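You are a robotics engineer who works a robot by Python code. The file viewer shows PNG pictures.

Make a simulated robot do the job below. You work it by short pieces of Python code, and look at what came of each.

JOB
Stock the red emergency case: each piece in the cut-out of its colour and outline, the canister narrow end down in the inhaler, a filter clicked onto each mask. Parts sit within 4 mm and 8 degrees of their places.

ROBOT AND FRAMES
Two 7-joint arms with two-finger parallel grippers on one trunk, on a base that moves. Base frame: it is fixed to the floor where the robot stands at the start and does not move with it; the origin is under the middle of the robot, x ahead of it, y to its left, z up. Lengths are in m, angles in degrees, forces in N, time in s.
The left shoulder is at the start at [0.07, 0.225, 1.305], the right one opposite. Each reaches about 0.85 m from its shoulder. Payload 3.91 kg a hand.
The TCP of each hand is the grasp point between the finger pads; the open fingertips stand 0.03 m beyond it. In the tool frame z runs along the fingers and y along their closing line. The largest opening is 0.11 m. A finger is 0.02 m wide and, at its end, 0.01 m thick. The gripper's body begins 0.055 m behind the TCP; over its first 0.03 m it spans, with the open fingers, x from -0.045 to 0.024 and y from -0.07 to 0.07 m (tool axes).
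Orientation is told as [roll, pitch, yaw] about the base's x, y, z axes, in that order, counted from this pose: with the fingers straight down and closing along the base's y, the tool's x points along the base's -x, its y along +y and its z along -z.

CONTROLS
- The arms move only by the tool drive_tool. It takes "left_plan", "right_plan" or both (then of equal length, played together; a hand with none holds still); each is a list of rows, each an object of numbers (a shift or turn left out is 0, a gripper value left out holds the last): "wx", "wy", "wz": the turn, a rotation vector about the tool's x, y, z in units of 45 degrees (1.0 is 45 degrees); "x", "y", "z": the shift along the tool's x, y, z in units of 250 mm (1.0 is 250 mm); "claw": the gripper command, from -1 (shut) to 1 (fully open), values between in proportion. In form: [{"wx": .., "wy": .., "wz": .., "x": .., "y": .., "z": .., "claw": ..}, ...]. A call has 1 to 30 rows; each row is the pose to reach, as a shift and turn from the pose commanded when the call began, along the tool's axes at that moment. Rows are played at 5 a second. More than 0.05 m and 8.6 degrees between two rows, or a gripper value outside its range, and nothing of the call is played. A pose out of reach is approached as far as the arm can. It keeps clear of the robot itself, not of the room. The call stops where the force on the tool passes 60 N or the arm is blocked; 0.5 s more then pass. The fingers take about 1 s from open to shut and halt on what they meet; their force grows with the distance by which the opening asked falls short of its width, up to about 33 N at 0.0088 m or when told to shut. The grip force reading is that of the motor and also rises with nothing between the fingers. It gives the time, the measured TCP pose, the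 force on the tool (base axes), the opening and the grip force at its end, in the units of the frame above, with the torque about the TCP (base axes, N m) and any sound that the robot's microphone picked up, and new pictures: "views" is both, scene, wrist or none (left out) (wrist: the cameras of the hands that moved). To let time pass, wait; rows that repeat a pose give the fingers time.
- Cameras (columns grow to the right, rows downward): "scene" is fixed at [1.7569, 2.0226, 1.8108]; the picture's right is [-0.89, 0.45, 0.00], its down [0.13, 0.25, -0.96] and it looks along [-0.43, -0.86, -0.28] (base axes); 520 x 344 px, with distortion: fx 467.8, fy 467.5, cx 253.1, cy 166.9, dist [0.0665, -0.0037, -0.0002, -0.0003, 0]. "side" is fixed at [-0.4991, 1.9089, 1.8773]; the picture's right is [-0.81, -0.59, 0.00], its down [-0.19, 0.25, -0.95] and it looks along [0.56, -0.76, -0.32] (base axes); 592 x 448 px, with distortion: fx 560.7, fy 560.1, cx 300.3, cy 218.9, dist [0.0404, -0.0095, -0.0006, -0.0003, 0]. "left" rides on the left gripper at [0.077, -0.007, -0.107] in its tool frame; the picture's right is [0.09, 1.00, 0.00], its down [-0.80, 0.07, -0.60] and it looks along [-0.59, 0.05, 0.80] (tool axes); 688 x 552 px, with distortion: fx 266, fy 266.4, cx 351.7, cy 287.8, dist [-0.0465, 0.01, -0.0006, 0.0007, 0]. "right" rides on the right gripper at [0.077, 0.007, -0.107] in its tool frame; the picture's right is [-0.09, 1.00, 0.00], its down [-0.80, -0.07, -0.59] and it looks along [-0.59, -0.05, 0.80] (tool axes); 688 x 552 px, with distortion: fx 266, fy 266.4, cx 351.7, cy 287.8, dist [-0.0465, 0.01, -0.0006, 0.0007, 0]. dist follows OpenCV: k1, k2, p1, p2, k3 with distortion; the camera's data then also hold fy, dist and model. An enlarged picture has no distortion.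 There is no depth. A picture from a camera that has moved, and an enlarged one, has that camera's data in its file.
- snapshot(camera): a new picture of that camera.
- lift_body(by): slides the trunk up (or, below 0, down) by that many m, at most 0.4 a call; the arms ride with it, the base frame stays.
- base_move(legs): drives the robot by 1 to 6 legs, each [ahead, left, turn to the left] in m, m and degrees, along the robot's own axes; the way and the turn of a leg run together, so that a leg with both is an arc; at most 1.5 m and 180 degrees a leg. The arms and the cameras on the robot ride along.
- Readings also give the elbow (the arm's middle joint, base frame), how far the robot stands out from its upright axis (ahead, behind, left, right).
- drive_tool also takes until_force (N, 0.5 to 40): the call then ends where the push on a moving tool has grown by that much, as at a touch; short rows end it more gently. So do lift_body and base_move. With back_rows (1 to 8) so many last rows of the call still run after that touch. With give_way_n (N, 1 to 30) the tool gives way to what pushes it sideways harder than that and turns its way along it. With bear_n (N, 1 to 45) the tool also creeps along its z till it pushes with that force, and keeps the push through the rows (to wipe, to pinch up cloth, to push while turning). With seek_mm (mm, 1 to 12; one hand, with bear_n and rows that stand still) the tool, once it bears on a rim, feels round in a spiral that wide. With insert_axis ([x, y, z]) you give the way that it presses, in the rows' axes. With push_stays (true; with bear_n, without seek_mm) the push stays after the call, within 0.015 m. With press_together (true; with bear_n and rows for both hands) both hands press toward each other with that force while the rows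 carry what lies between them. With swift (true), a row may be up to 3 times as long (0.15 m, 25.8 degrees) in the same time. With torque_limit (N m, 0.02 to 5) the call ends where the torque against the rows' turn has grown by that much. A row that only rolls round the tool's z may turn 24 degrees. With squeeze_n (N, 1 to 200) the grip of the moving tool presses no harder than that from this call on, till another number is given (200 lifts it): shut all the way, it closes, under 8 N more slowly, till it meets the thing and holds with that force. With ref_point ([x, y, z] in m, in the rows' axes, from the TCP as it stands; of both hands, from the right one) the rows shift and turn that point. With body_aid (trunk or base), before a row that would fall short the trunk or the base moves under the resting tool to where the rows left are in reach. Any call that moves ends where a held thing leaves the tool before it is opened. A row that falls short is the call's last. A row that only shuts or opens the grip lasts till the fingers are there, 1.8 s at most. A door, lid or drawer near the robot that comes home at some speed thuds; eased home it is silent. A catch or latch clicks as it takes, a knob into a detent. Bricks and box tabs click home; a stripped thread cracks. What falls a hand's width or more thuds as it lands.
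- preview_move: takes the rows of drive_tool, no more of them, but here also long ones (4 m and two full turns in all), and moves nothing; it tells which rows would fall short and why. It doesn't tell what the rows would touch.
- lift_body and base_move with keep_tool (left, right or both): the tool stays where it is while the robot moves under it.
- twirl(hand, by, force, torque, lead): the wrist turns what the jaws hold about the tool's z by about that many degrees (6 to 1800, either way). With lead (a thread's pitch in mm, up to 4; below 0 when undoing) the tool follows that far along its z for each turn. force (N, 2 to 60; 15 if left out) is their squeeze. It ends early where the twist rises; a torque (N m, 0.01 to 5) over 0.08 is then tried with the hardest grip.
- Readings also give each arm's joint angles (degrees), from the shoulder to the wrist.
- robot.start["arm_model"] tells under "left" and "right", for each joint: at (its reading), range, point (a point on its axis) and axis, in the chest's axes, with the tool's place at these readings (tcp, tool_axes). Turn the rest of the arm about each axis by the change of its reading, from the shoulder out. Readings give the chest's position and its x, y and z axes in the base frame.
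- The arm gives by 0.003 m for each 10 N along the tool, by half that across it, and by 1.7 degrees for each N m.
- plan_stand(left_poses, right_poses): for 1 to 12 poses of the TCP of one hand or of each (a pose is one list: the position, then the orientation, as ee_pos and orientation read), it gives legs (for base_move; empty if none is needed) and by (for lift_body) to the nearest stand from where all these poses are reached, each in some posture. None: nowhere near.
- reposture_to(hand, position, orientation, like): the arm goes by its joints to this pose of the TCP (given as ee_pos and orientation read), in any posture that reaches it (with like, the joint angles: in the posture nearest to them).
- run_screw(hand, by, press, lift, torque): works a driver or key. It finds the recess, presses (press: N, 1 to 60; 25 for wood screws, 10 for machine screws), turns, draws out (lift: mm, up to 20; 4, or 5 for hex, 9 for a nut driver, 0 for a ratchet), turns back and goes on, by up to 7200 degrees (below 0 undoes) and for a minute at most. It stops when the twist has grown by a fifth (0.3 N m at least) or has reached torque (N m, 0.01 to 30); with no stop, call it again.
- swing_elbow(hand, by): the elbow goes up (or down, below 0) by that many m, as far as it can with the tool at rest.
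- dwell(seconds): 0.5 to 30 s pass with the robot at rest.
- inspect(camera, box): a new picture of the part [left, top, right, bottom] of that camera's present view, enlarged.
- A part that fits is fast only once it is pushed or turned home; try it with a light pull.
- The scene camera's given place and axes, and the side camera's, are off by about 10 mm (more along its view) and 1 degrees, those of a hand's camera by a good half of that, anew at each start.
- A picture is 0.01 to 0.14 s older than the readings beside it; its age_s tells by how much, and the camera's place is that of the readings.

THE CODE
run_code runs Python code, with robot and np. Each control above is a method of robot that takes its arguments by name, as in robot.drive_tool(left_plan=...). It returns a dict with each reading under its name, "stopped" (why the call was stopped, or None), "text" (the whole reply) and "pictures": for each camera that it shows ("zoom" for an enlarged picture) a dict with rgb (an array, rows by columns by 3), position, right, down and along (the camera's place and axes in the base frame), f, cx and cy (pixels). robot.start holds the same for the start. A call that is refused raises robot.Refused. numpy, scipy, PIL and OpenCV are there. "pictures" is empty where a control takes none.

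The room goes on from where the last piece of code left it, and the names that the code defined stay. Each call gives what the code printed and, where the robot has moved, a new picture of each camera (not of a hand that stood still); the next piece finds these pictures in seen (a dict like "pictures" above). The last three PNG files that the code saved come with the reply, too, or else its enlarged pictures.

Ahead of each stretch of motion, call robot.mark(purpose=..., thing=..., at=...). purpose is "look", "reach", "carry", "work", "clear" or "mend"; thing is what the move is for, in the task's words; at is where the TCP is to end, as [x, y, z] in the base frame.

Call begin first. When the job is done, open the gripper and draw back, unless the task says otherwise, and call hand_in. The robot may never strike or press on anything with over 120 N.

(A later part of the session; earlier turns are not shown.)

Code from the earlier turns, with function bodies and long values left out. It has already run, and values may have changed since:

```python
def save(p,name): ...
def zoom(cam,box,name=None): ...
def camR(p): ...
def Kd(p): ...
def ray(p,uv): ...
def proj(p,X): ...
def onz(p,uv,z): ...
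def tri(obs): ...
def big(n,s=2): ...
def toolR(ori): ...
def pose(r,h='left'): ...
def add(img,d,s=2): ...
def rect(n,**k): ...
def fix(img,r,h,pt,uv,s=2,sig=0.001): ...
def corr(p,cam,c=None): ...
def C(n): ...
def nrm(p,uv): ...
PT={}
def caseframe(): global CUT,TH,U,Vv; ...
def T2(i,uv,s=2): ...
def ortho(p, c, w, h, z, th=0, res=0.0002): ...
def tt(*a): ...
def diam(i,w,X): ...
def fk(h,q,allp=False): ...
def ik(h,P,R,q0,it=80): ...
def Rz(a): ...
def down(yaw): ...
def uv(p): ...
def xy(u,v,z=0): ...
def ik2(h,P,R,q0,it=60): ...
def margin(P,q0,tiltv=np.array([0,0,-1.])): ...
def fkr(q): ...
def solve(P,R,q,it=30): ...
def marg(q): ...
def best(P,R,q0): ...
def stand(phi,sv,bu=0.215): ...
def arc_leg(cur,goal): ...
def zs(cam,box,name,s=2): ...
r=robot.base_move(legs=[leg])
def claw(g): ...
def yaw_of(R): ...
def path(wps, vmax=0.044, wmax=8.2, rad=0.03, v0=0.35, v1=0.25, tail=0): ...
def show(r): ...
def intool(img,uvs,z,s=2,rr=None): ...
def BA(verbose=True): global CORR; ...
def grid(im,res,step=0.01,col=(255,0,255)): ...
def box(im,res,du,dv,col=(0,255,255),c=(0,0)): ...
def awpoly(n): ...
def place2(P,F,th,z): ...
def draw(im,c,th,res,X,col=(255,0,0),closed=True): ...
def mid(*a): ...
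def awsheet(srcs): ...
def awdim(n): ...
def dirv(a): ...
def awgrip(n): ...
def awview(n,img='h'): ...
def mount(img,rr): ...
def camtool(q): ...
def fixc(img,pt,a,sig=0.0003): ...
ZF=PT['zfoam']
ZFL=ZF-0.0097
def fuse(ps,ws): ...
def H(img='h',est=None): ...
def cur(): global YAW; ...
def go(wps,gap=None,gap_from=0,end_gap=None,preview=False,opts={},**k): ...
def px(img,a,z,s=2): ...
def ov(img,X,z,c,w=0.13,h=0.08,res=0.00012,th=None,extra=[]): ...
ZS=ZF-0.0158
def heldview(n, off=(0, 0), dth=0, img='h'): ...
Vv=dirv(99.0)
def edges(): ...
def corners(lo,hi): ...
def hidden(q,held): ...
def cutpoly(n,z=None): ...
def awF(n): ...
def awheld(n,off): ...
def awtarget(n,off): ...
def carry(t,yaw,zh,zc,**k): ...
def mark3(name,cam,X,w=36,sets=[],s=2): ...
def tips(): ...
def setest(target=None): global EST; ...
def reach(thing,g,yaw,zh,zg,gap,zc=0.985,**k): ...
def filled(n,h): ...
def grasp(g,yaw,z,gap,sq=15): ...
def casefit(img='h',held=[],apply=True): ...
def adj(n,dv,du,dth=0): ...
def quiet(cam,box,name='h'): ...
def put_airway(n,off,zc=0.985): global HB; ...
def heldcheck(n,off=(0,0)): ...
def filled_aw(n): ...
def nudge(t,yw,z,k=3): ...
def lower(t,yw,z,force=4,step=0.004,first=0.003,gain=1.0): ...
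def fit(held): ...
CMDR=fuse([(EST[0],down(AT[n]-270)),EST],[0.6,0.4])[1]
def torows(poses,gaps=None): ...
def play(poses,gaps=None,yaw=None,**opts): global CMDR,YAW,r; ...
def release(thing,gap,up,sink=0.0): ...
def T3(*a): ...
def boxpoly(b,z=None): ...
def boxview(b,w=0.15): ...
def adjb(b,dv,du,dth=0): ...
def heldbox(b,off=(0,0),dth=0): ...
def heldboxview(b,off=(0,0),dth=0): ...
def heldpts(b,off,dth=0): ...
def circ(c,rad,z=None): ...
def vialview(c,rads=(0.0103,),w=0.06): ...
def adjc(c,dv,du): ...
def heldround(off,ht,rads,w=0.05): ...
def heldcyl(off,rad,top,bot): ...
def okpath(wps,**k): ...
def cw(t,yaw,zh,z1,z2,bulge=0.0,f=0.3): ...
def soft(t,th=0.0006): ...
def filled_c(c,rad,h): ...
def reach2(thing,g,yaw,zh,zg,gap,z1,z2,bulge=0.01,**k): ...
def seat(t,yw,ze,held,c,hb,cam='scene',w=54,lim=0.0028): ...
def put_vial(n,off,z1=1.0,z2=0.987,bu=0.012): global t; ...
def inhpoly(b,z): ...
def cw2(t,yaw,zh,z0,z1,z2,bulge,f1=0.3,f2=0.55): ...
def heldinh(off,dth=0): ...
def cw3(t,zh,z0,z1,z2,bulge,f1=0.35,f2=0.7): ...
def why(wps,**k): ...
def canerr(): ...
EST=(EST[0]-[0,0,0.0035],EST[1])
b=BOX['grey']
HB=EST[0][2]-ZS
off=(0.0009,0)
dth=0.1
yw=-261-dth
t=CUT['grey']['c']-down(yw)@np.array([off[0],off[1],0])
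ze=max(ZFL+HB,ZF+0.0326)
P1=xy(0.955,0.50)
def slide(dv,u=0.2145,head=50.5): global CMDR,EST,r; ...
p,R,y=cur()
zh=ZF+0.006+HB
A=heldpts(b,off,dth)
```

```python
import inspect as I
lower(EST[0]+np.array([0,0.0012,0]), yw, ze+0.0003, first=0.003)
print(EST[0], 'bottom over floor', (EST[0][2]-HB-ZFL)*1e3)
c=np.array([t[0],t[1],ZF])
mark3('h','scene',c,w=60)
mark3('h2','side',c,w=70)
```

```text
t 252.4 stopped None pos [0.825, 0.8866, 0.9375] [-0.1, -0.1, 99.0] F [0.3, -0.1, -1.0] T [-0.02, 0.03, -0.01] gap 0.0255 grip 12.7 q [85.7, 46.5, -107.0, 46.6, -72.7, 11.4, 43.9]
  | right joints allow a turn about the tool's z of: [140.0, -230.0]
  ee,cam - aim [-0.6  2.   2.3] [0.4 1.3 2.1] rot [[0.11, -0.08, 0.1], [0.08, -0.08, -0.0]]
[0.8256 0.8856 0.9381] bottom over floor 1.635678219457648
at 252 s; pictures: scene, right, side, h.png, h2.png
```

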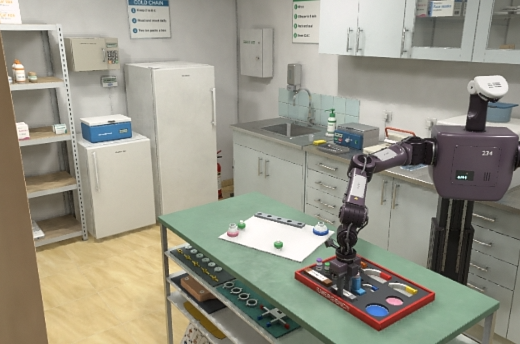

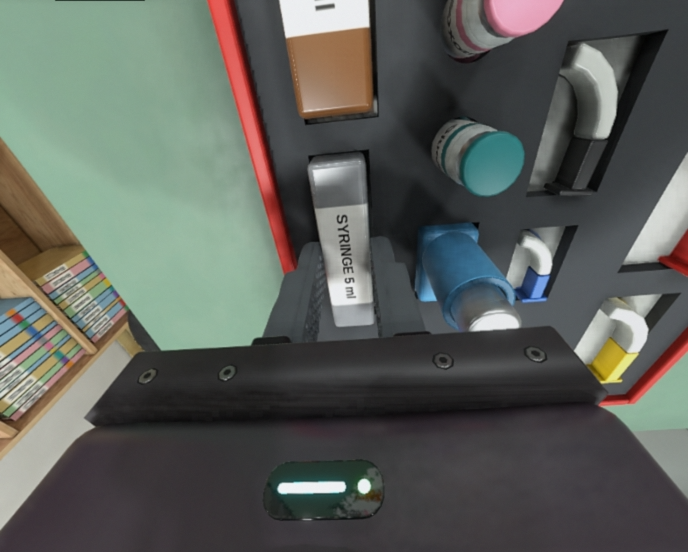

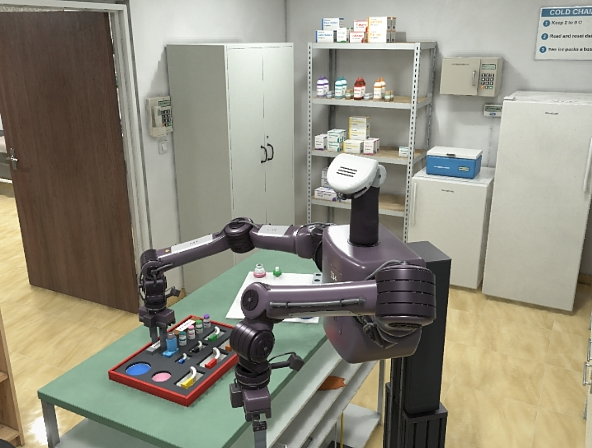

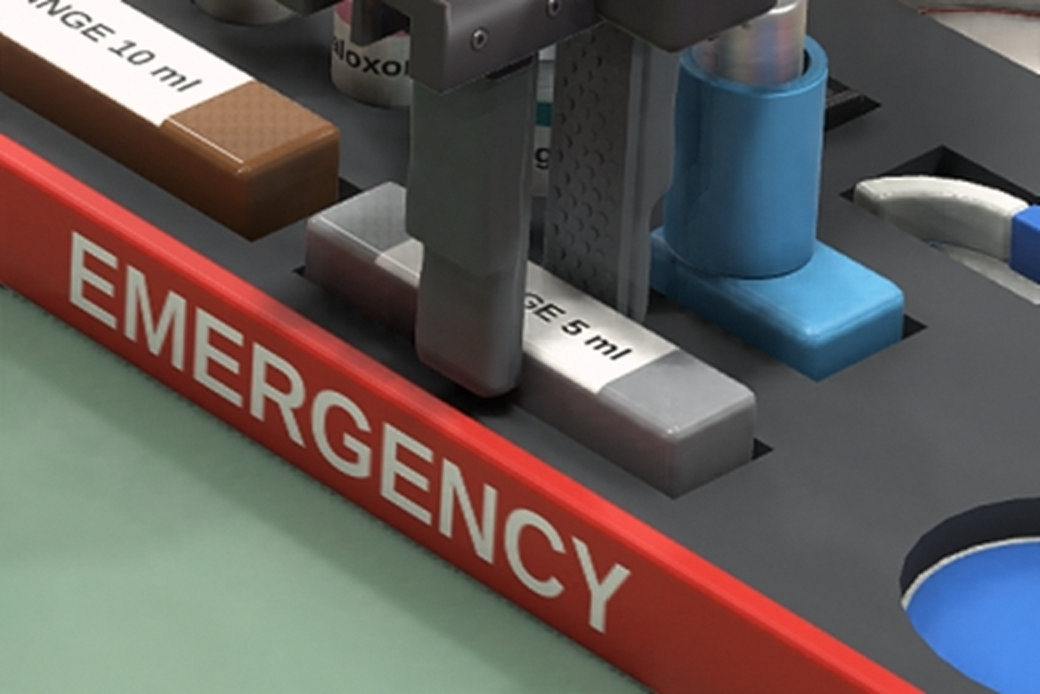

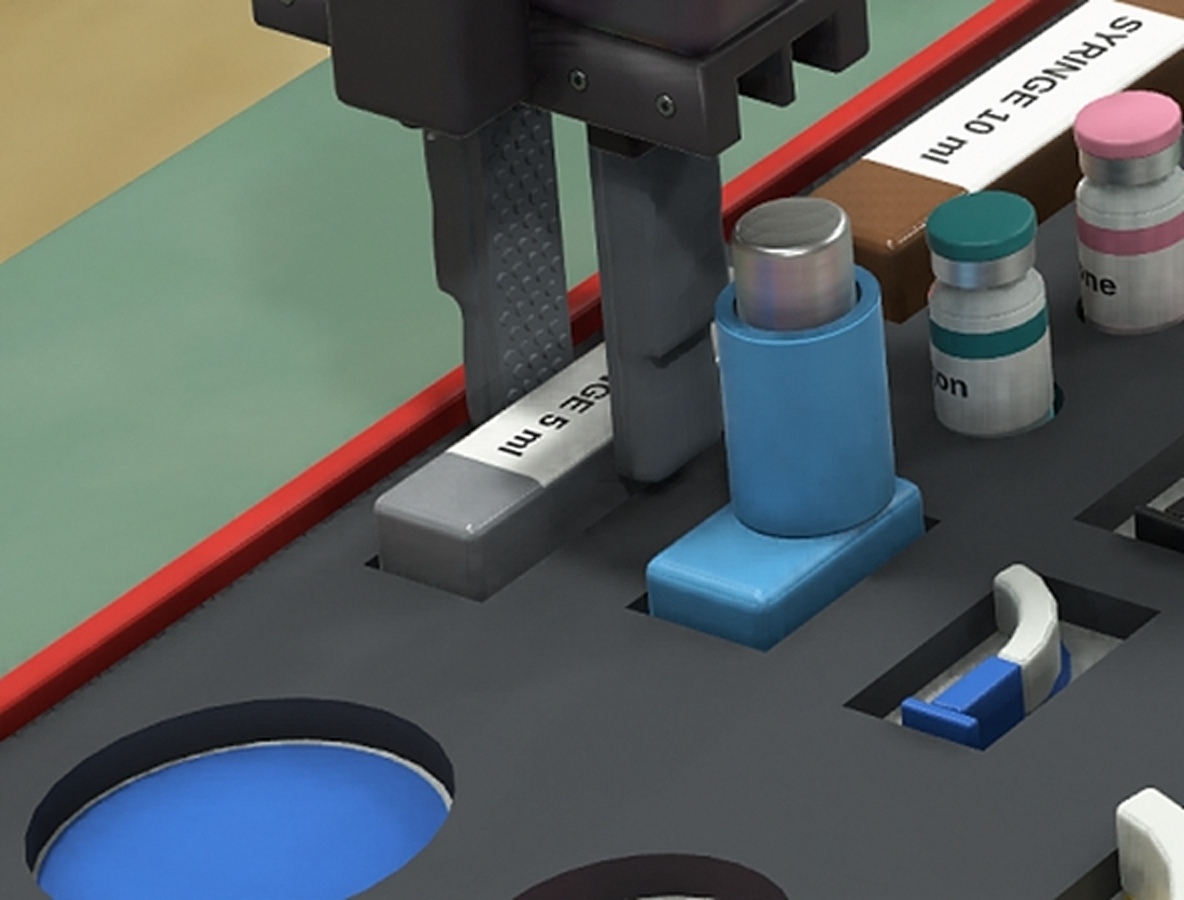

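```python
release('grey syringe box',0.032,0.04,sink=0.0013)
print(EST[0],uv(EST[0]))
for k in ['filterA','filterB','bluemask','pinkmask','h_bluemask','h_pinkmask']: print(k,PT[k],uv(PT[k]))
mark3('h','scene',c,w=60)
mark3('fb','scene',np.array([PT['filterB'][0],PT['filterB'][1],0.907]),w=30)
mark3('bm','scene',np.array([PT['bluemask'][0],PT['bluemask'][1],0.91]),w=36)
```

```text
t 254.5 stopped None pos [0.8259, 0.8869, 0.9769] [-0.1, -0.1, 99.1] F [0.3, 0.3, -0.1] T [0.01, -0.01, 0.01] gap 0.0324 grip 0.1 q [91.6, 48.0, -109.6, 49.8, -76.1, 12.5, 44.8]
  | right joints allow a turn about the tool's z of: [130.0, -230.0]
  ee,cam - aim [0.3 1.3 1.6] [ 0.7 -0.7  2.1] rot [[0.1, -0.07, 0.19], [0.05, 0.03, 0.13]]
[0.8259 0.8856 0.978 ] [0.9543 0.7455]
filterA [0.8853 0.1994 0.9276] [0.9056 0.0584]
filterB [0.8338 0.4509 0.9276] [0.8941 0.3149]
bluemask [0.5838 0.4085 0.9375] [0.6405 0.3121]
pinkmask [0.9487 0.2403 0.9381] [0.9746 0.089 ]
h_bluemask [0.7841 1.0043 0.9026] [0.9315 0.8693]
h_pinkmask [0.6952 0.9903 0.9026] [0.8415 0.8694]
at 255 s; pictures: scene, right, side, h.png, fb.png, bm.png
```

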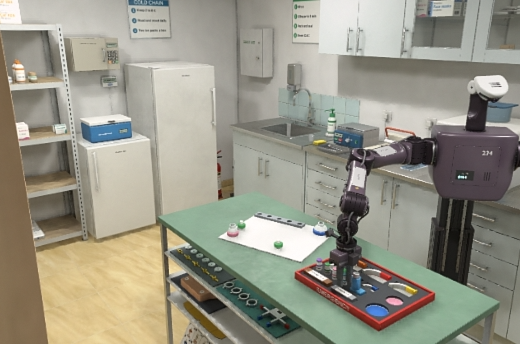

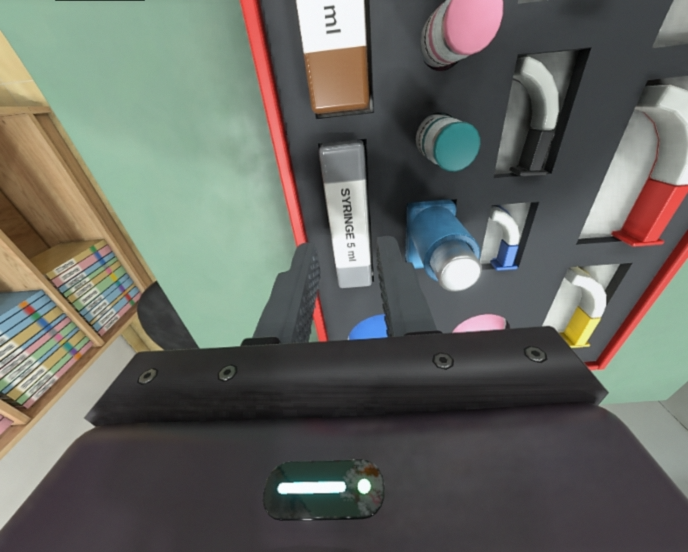

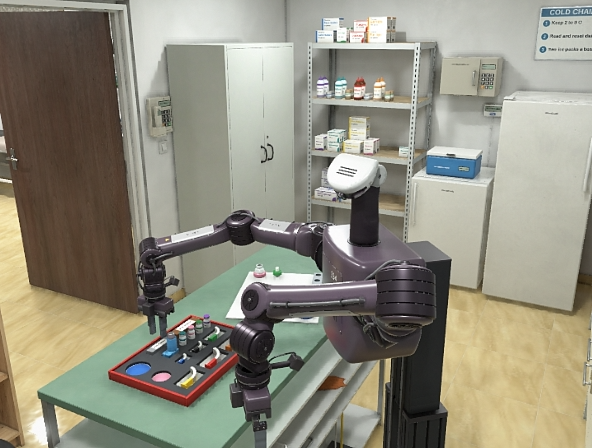

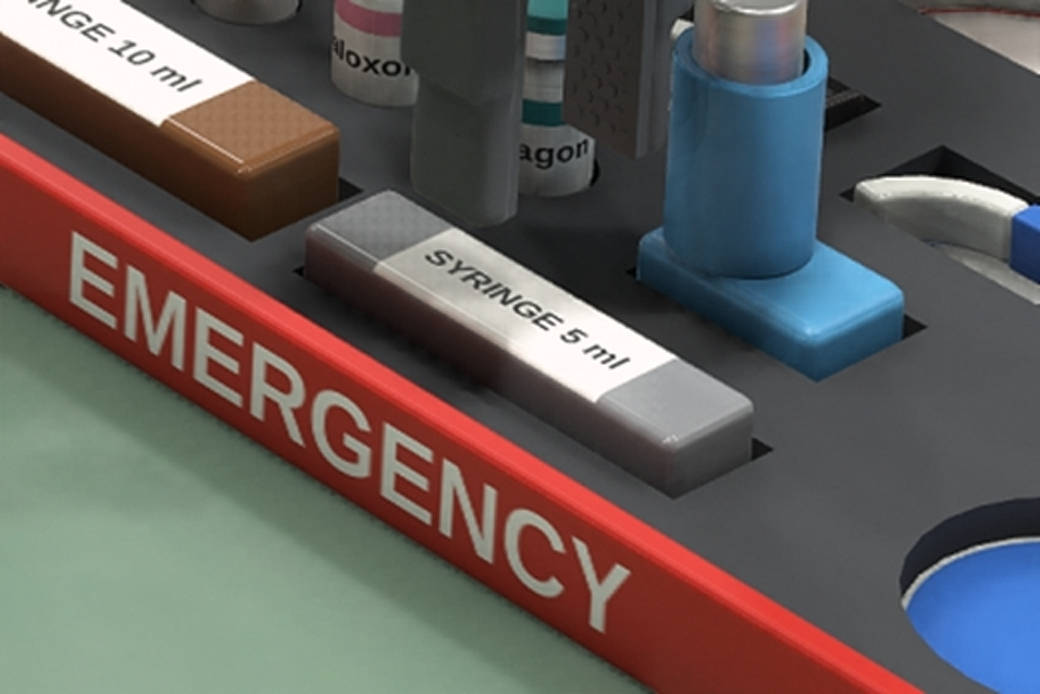

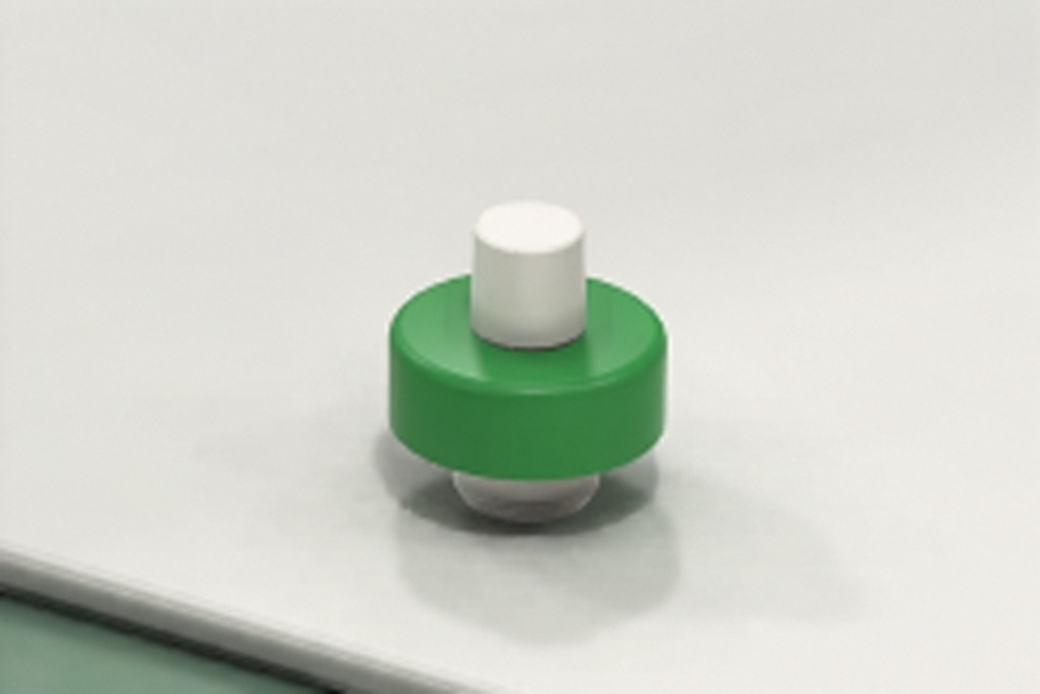

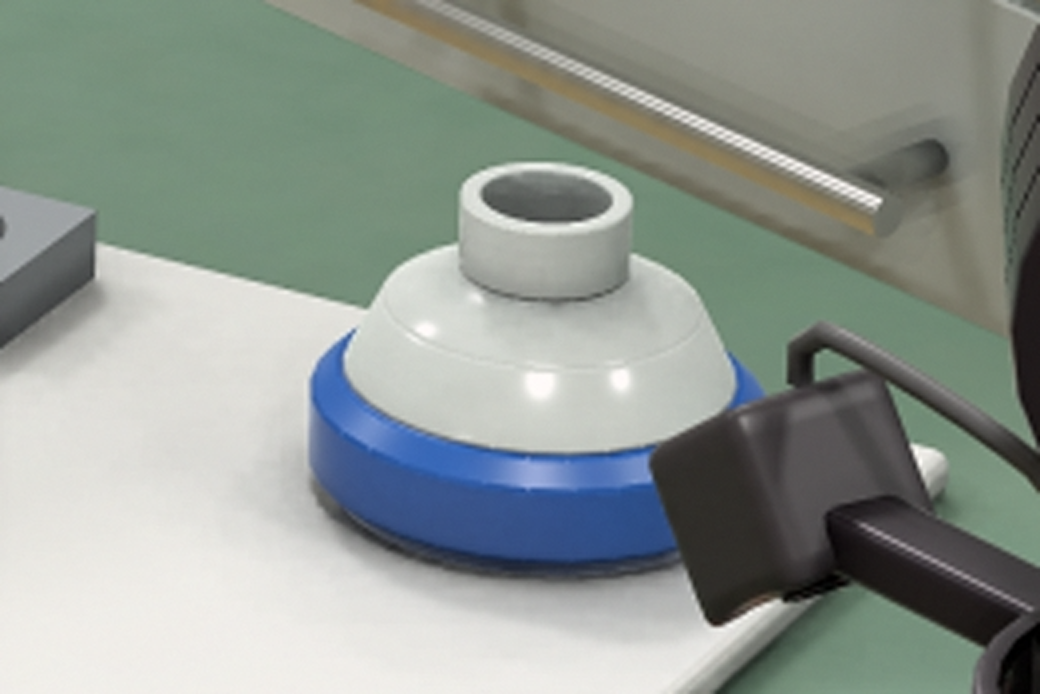

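```python
g=PT['filterB'].copy(); yw=-261
p,R,y=cur()
w=[(*xy(0.954,0.66,0.983),-261),(*xy(0.935,0.50,0.983),-261),(*xy(0.90,0.35,0.980),-261),(g[0],g[1],0.968,-261)]
print(w); why(w)
```

```text
[(np.float64(0.8390079300012091), np.float64(0.8011127844411712), np.float64(0.983), -261), (np.float64(0.8452713659363384), np.float64(0.6401103951101847), np.float64(0.983), -261), (np.float64(0.8341674437715433), np.float64(0.486481937744506), np.float64(0.98), -261), (np.float64(0.8337973740130313), np.float64(0.45088437921086205), 0.968, -261)]
at 255 s; pictures: scene, side
```

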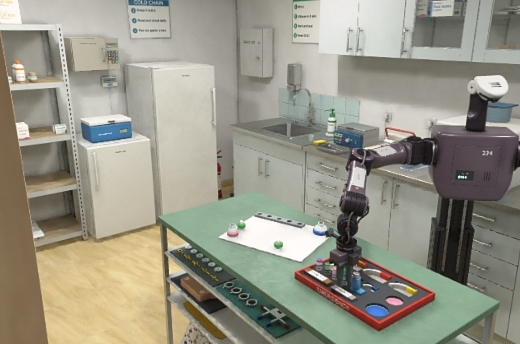

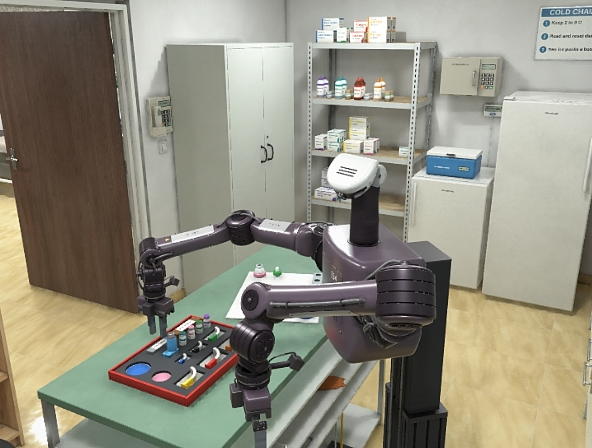

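```python
print(why(w))
# whole chain, coarse preview
def chain(wps):
    p,R,y=cur(); W=[np.append(p,y)]+[np.array(a,float) for a in wps]
    rows=torows([(a[:3],down(a[3])) for a in W[1:]])
    return robot.preview_move(right_plan=rows)['text']
bm=PT['bluemask']; hb=PT['h_bluemask']
base=w+[(g[0],g[1],0.928,-261),(g[0],g[1],0.97,-261),(bm[0],bm[1],0.995,-261),(bm[0],bm[1],0.966,-261),(bm[0],bm[1],0.99,-261)]
print(chain(base))
for z in (0.995,1.0,1.01):
  for u in (0.78,0.82):
    print(z,u,chain(base+[(*xy(u-0.06,0.45,z),-261),(*xy(u,0.6,z),-261),(*xy(u,0.7,z),-261),(*xy(u+0.01,0.8,z),-261),(*xy(u+0.03,0.865,z),-261),(hb[0],hb[1],z,-261),(hb[0],hb[1],0.972,-261)])[:300])
```

```text
(13, 'every row is in reach')
every row is in reach
0.995 0.78 every row is in reach
0.995 0.82 every row is in reach
1.0 0.78 every row is in reach
1.0 0.82 every row is in reach
1.01 0.78 right hand would fall short: row 12, 15, 16 (row 12: joint 5 at its end (1 is at the shoulder); short by 0.072 m and 0.0 degrees; another posture of the arm reaches the last pose; with body_aid the robot looks for a place from which the rows are in reach)
1.01 0.82 right hand would fall short: row 12, 15, 16 (row 12: joint 5 at its end (1 is at the shoulder); short by 0.097 m and 0.0 degrees; another posture of the arm reaches the last pose; with body_aid the robot looks for a place from which the rows are in reach)
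at 255 s; pictures: scene, side
```

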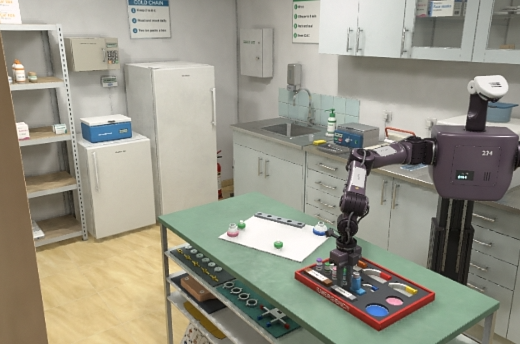

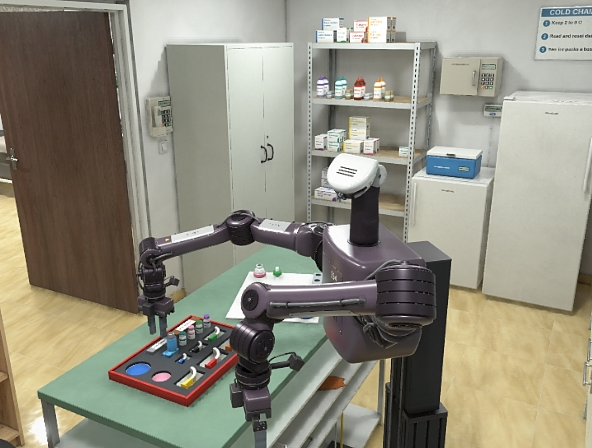

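```python
ZDB=ZS+0.013; zg=ZDB-0.005+0.03
robot.mark(purpose='reach',thing='filter',at=[float(g[0]),float(g[1]),float(zg)])
go(w,gap=0.056,gap_from=4,opts=dict(squeeze_n=200))
quiet('right',[270,150,430,330])
c=np.array([g[0],g[1],0.9276])
a1=vialview(c,(0.008,),0.06); a2=vialview(np.array([g[0],g[1],ZS+0.027]),(0.0188,),0.06)
save(np.hstack([a1,a2]),'v.png')
```

```text
t 258.3 stopped None pos [0.8345, 0.4534, 0.9643] [0.0, -0.1, 99.1] F [-1.0, -0.3, -0.1] T [-0.01, 0.03, -0.01] gap 0.0562 grip 0.1 q [90.8, 94.2, -108.8, 49.6, -75.9, 11.7, -1.6]
  | right joints allow a turn about the tool's z of: [170.0, -170.0]
  ee,cam - aim [ 0.7  2.5 -2.2] [ 0.2  0.5 -1.4] rot [[0.1, 0.02, 0.1], [0.09, 0.02, 0.03]]
at 258 s; pictures: scene, right, side, v.png
```

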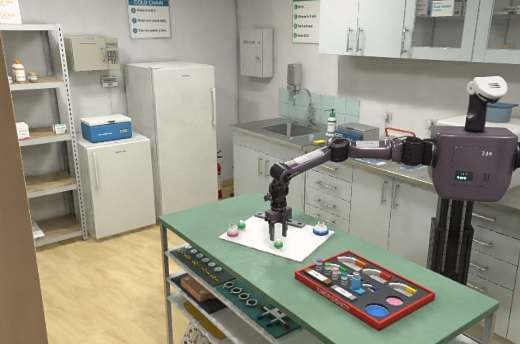

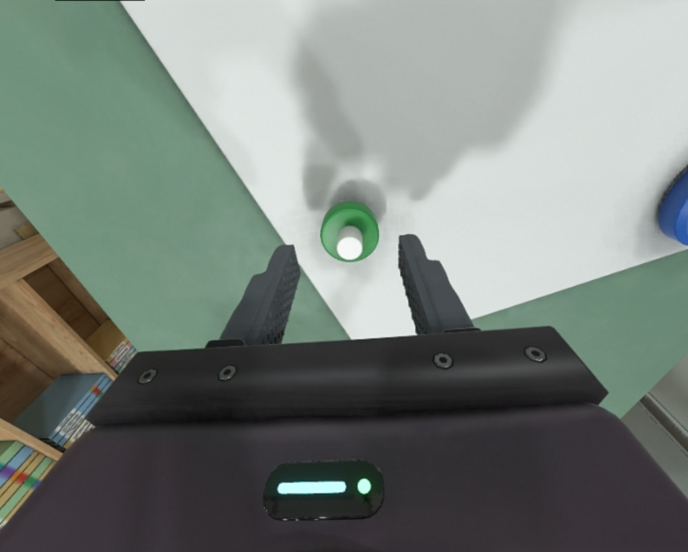

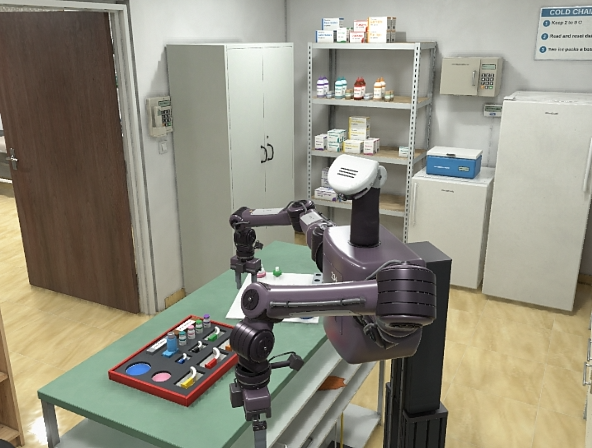

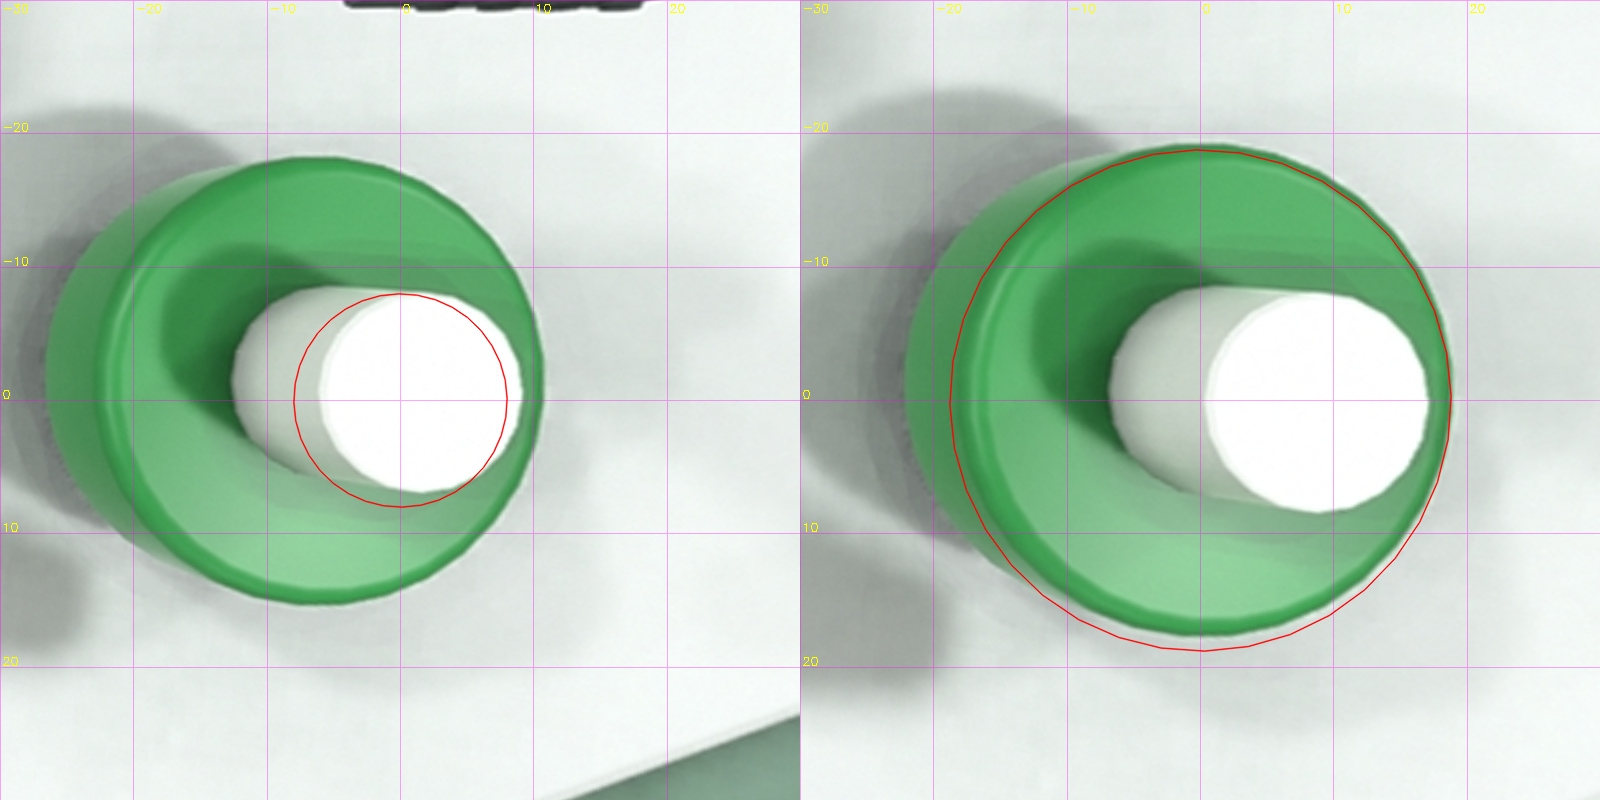

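```python
g=adjc(np.array([g[0],g[1],0.9276]),1.2,-0.7); ZDB=ZS+0.012; zg=ZDB-0.005+0.03
grasp(g,-261,zg,0.056,sq=30)
print(EST[0], (EST[0]-g)[:2]*1e3)
HB=EST[0][2]-ZS; HT=EST[0][2]-0.9276; print(HB,HT)
a1=heldround((0,0),HT,(0.0076,),0.06); a2=heldround((0,0),HB-0.0255,(0.0185,),0.06); save(np.hstack([a1,a2]),'v.png')
mark3('fb','scene',np.array([g[0],g[1],0.907]),w=30)
```

```text
t 261.4 stopped None pos [0.8316, 0.4522, 0.9221] [-0.2, 0.2, 99.2] F [0.1, -0.2, 0.2] T [-0.05, 0.03, 0.01] gap 0.0362 grip 33.4 q [84.3, 91.6, -115.8, 50.2, -64.6, 19.5, 4.7]
  | right_mean force: [0.07, -0.1, -0.07] / right joints allow a turn about the tool's z of: [160.0, -170.0]
  ee,cam - aim [-1.3  0.2 -0.3] [-0.9 -1.4 -1.4] rot [[-0.17, -0.23, 0.2], [-0.14, -0.0, 0.03]]
[0.8323 0.4515 0.9233] [-0.6627 -0.4528]
0.03638972546675434 -0.004342829380028501
at 261 s; pictures: scene, right, side, v.png, fb.png
```

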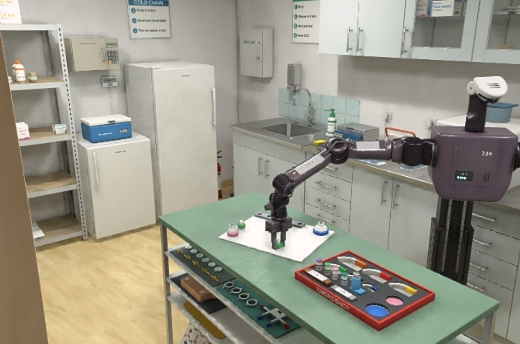

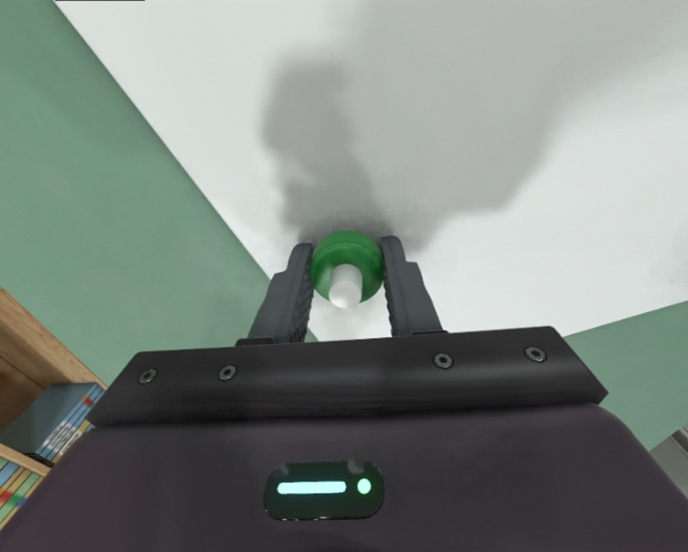

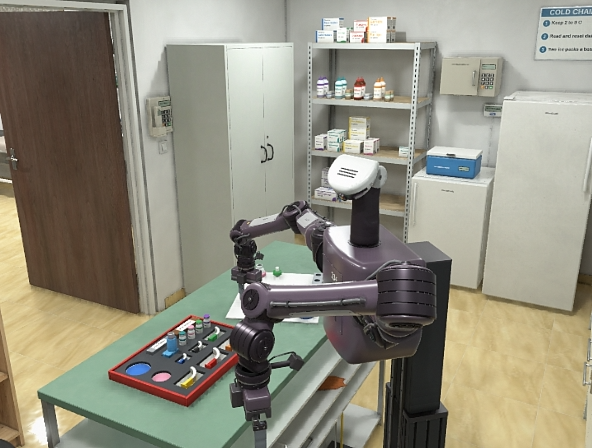

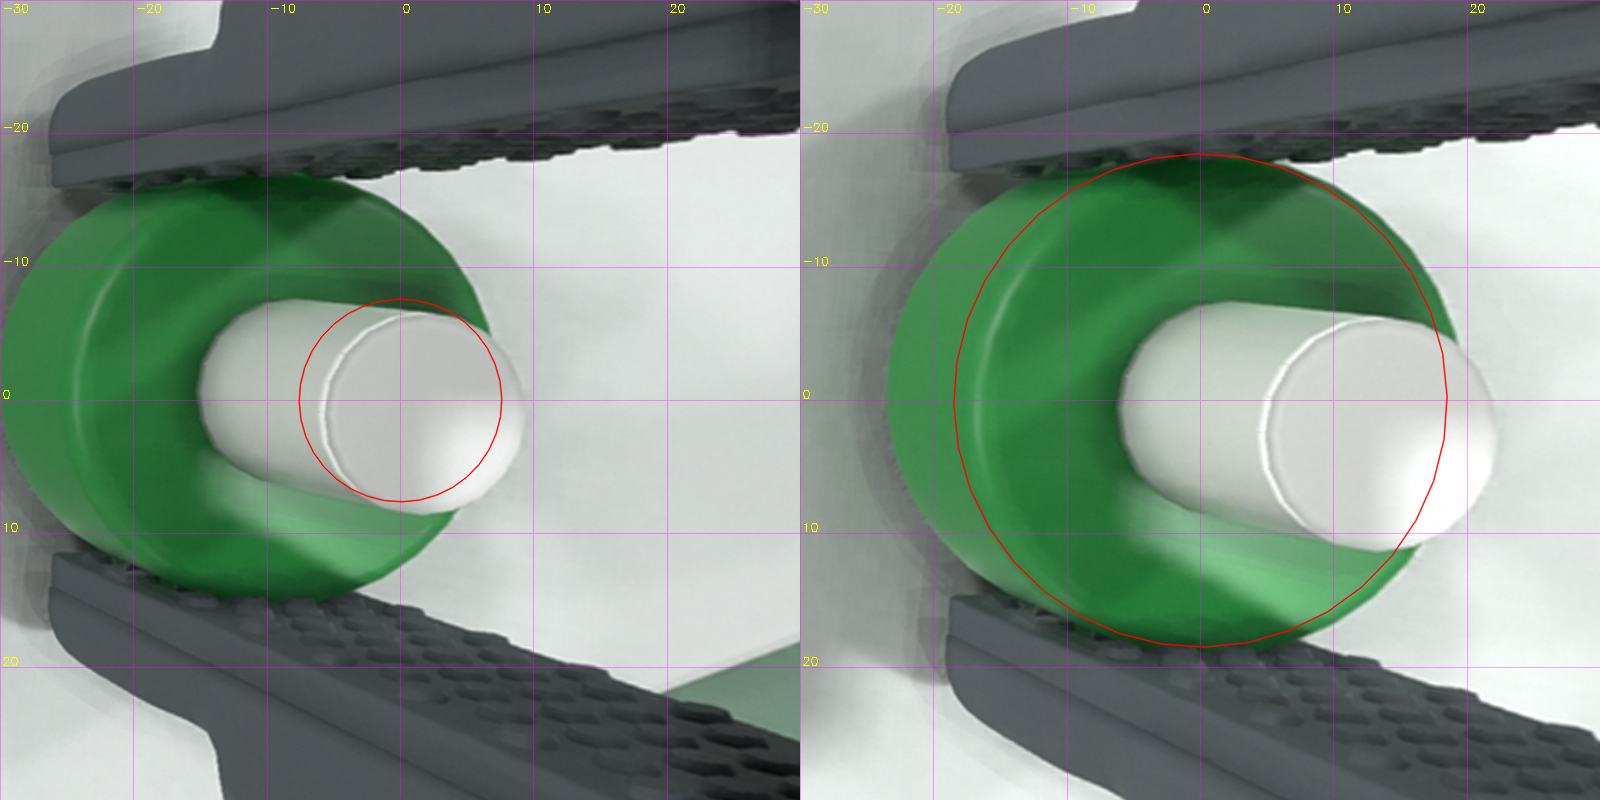

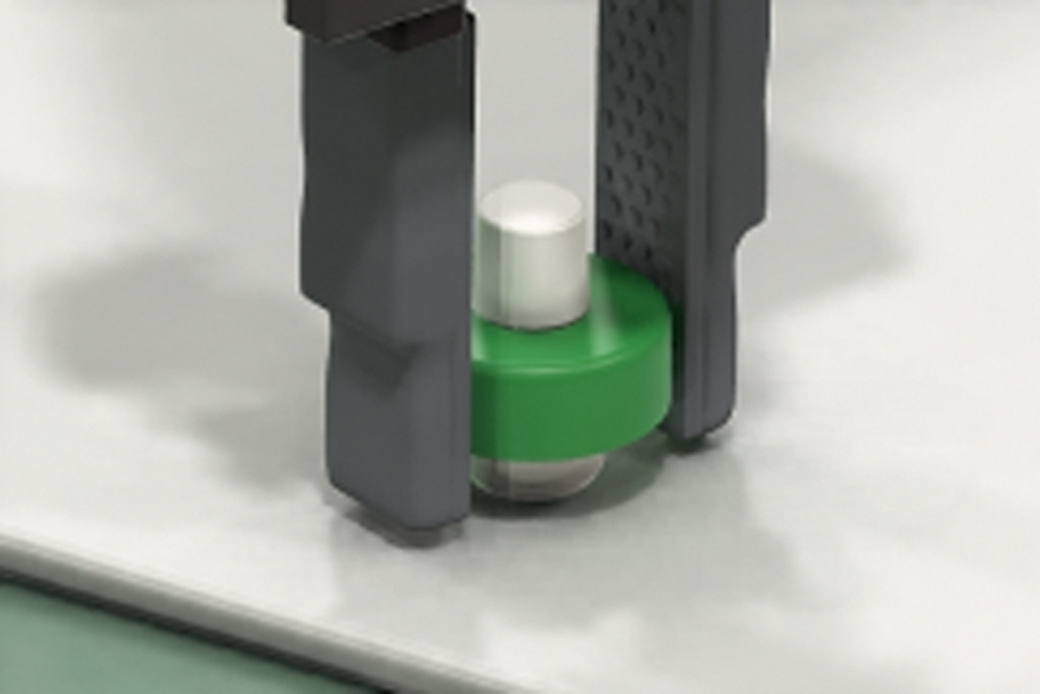

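```python
off=(-0.0012,0.0)
def tcpfor(c,yw,off): 
    R=down(yw); return np.array([c[0],c[1],0])-np.append((R@np.array([off[0],off[1],0]))[:2],0)
bm=PT['bluemask']; yw=-261; t=tcpfor(bm,yw,off); zh=bm[2]+0.007+HB; zin=bm[2]-0.012+HB
w=cw2(t,yw,zh,0.955,0.985,zh+0.014,0.0,f1=0.25,f2=0.55)
print(w,why(w))
robot.mark(purpose='carry',thing='filter onto the blue mask',at=[float(t[0]),float(t[1]),float(zin)])
go(w)
quiet('right',[250,130,450,330])
a1=vialview(bm,(0.0105,0.0135),0.09); a2=vialview(np.array([bm[0],bm[1],ZS+0.014]),(0.0357,),0.09); save(np.hstack([a1,a2]),'v.png')
print((t-EST[0])[:2]*1e3, EST[0][2]-HB-bm[2])
mark3('bm','scene',np.array([bm[0],bm[1],0.94]),w=30)
mark3('bm2','side',np.array([bm[0],bm[1],0.94]),w=40)
```

```text
[(np.float64(0.8322548840131414), np.float64(0.45150674961997833), 0.955, -260.9388247948109), (np.float64(0.77018609497682), np.float64(0.4404496143519077), 0.985, -260.9541185961082), (np.float64(0.6957035481332342), np.float64(0.427181052030223), np.float64(0.9948608288551525), -260.9724711576649), (np.float64(0.5839797278678557), np.float64(0.4072782085476959), np.float64(0.9948608288551525), -261), (np.float64(0.5839797278678557), np.float64(0.4072782085476959), np.float64(0.9808608288551525), -261)] (10, 'every row is in reach')
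t 263.9 stopped None pos [0.5823, 0.4075, 0.9788] [-0.1, -0.2, 99.1] F [0.2, -0.3, -0.1] T [0.0, -0.01, 0.0] gap 0.0362 grip 33.0 q [69.8, 144.0, -101.9, 112.4, -61.8, 6.5, 9.8]
  | right joints allow a turn about the tool's z of: [160.0, -210.0]
  ee,cam - aim [-1.7  0.2 -0.6] [-0.4 -0.5 -0.1] rot [[0.21, -0.07, 0.1], [0.22, 0.17, 0.03]]
[0.5573 0.1394] 0.006805299698361189
at 264 s; pictures: scene, right, side, v.png, bm.png, bm2.png
```

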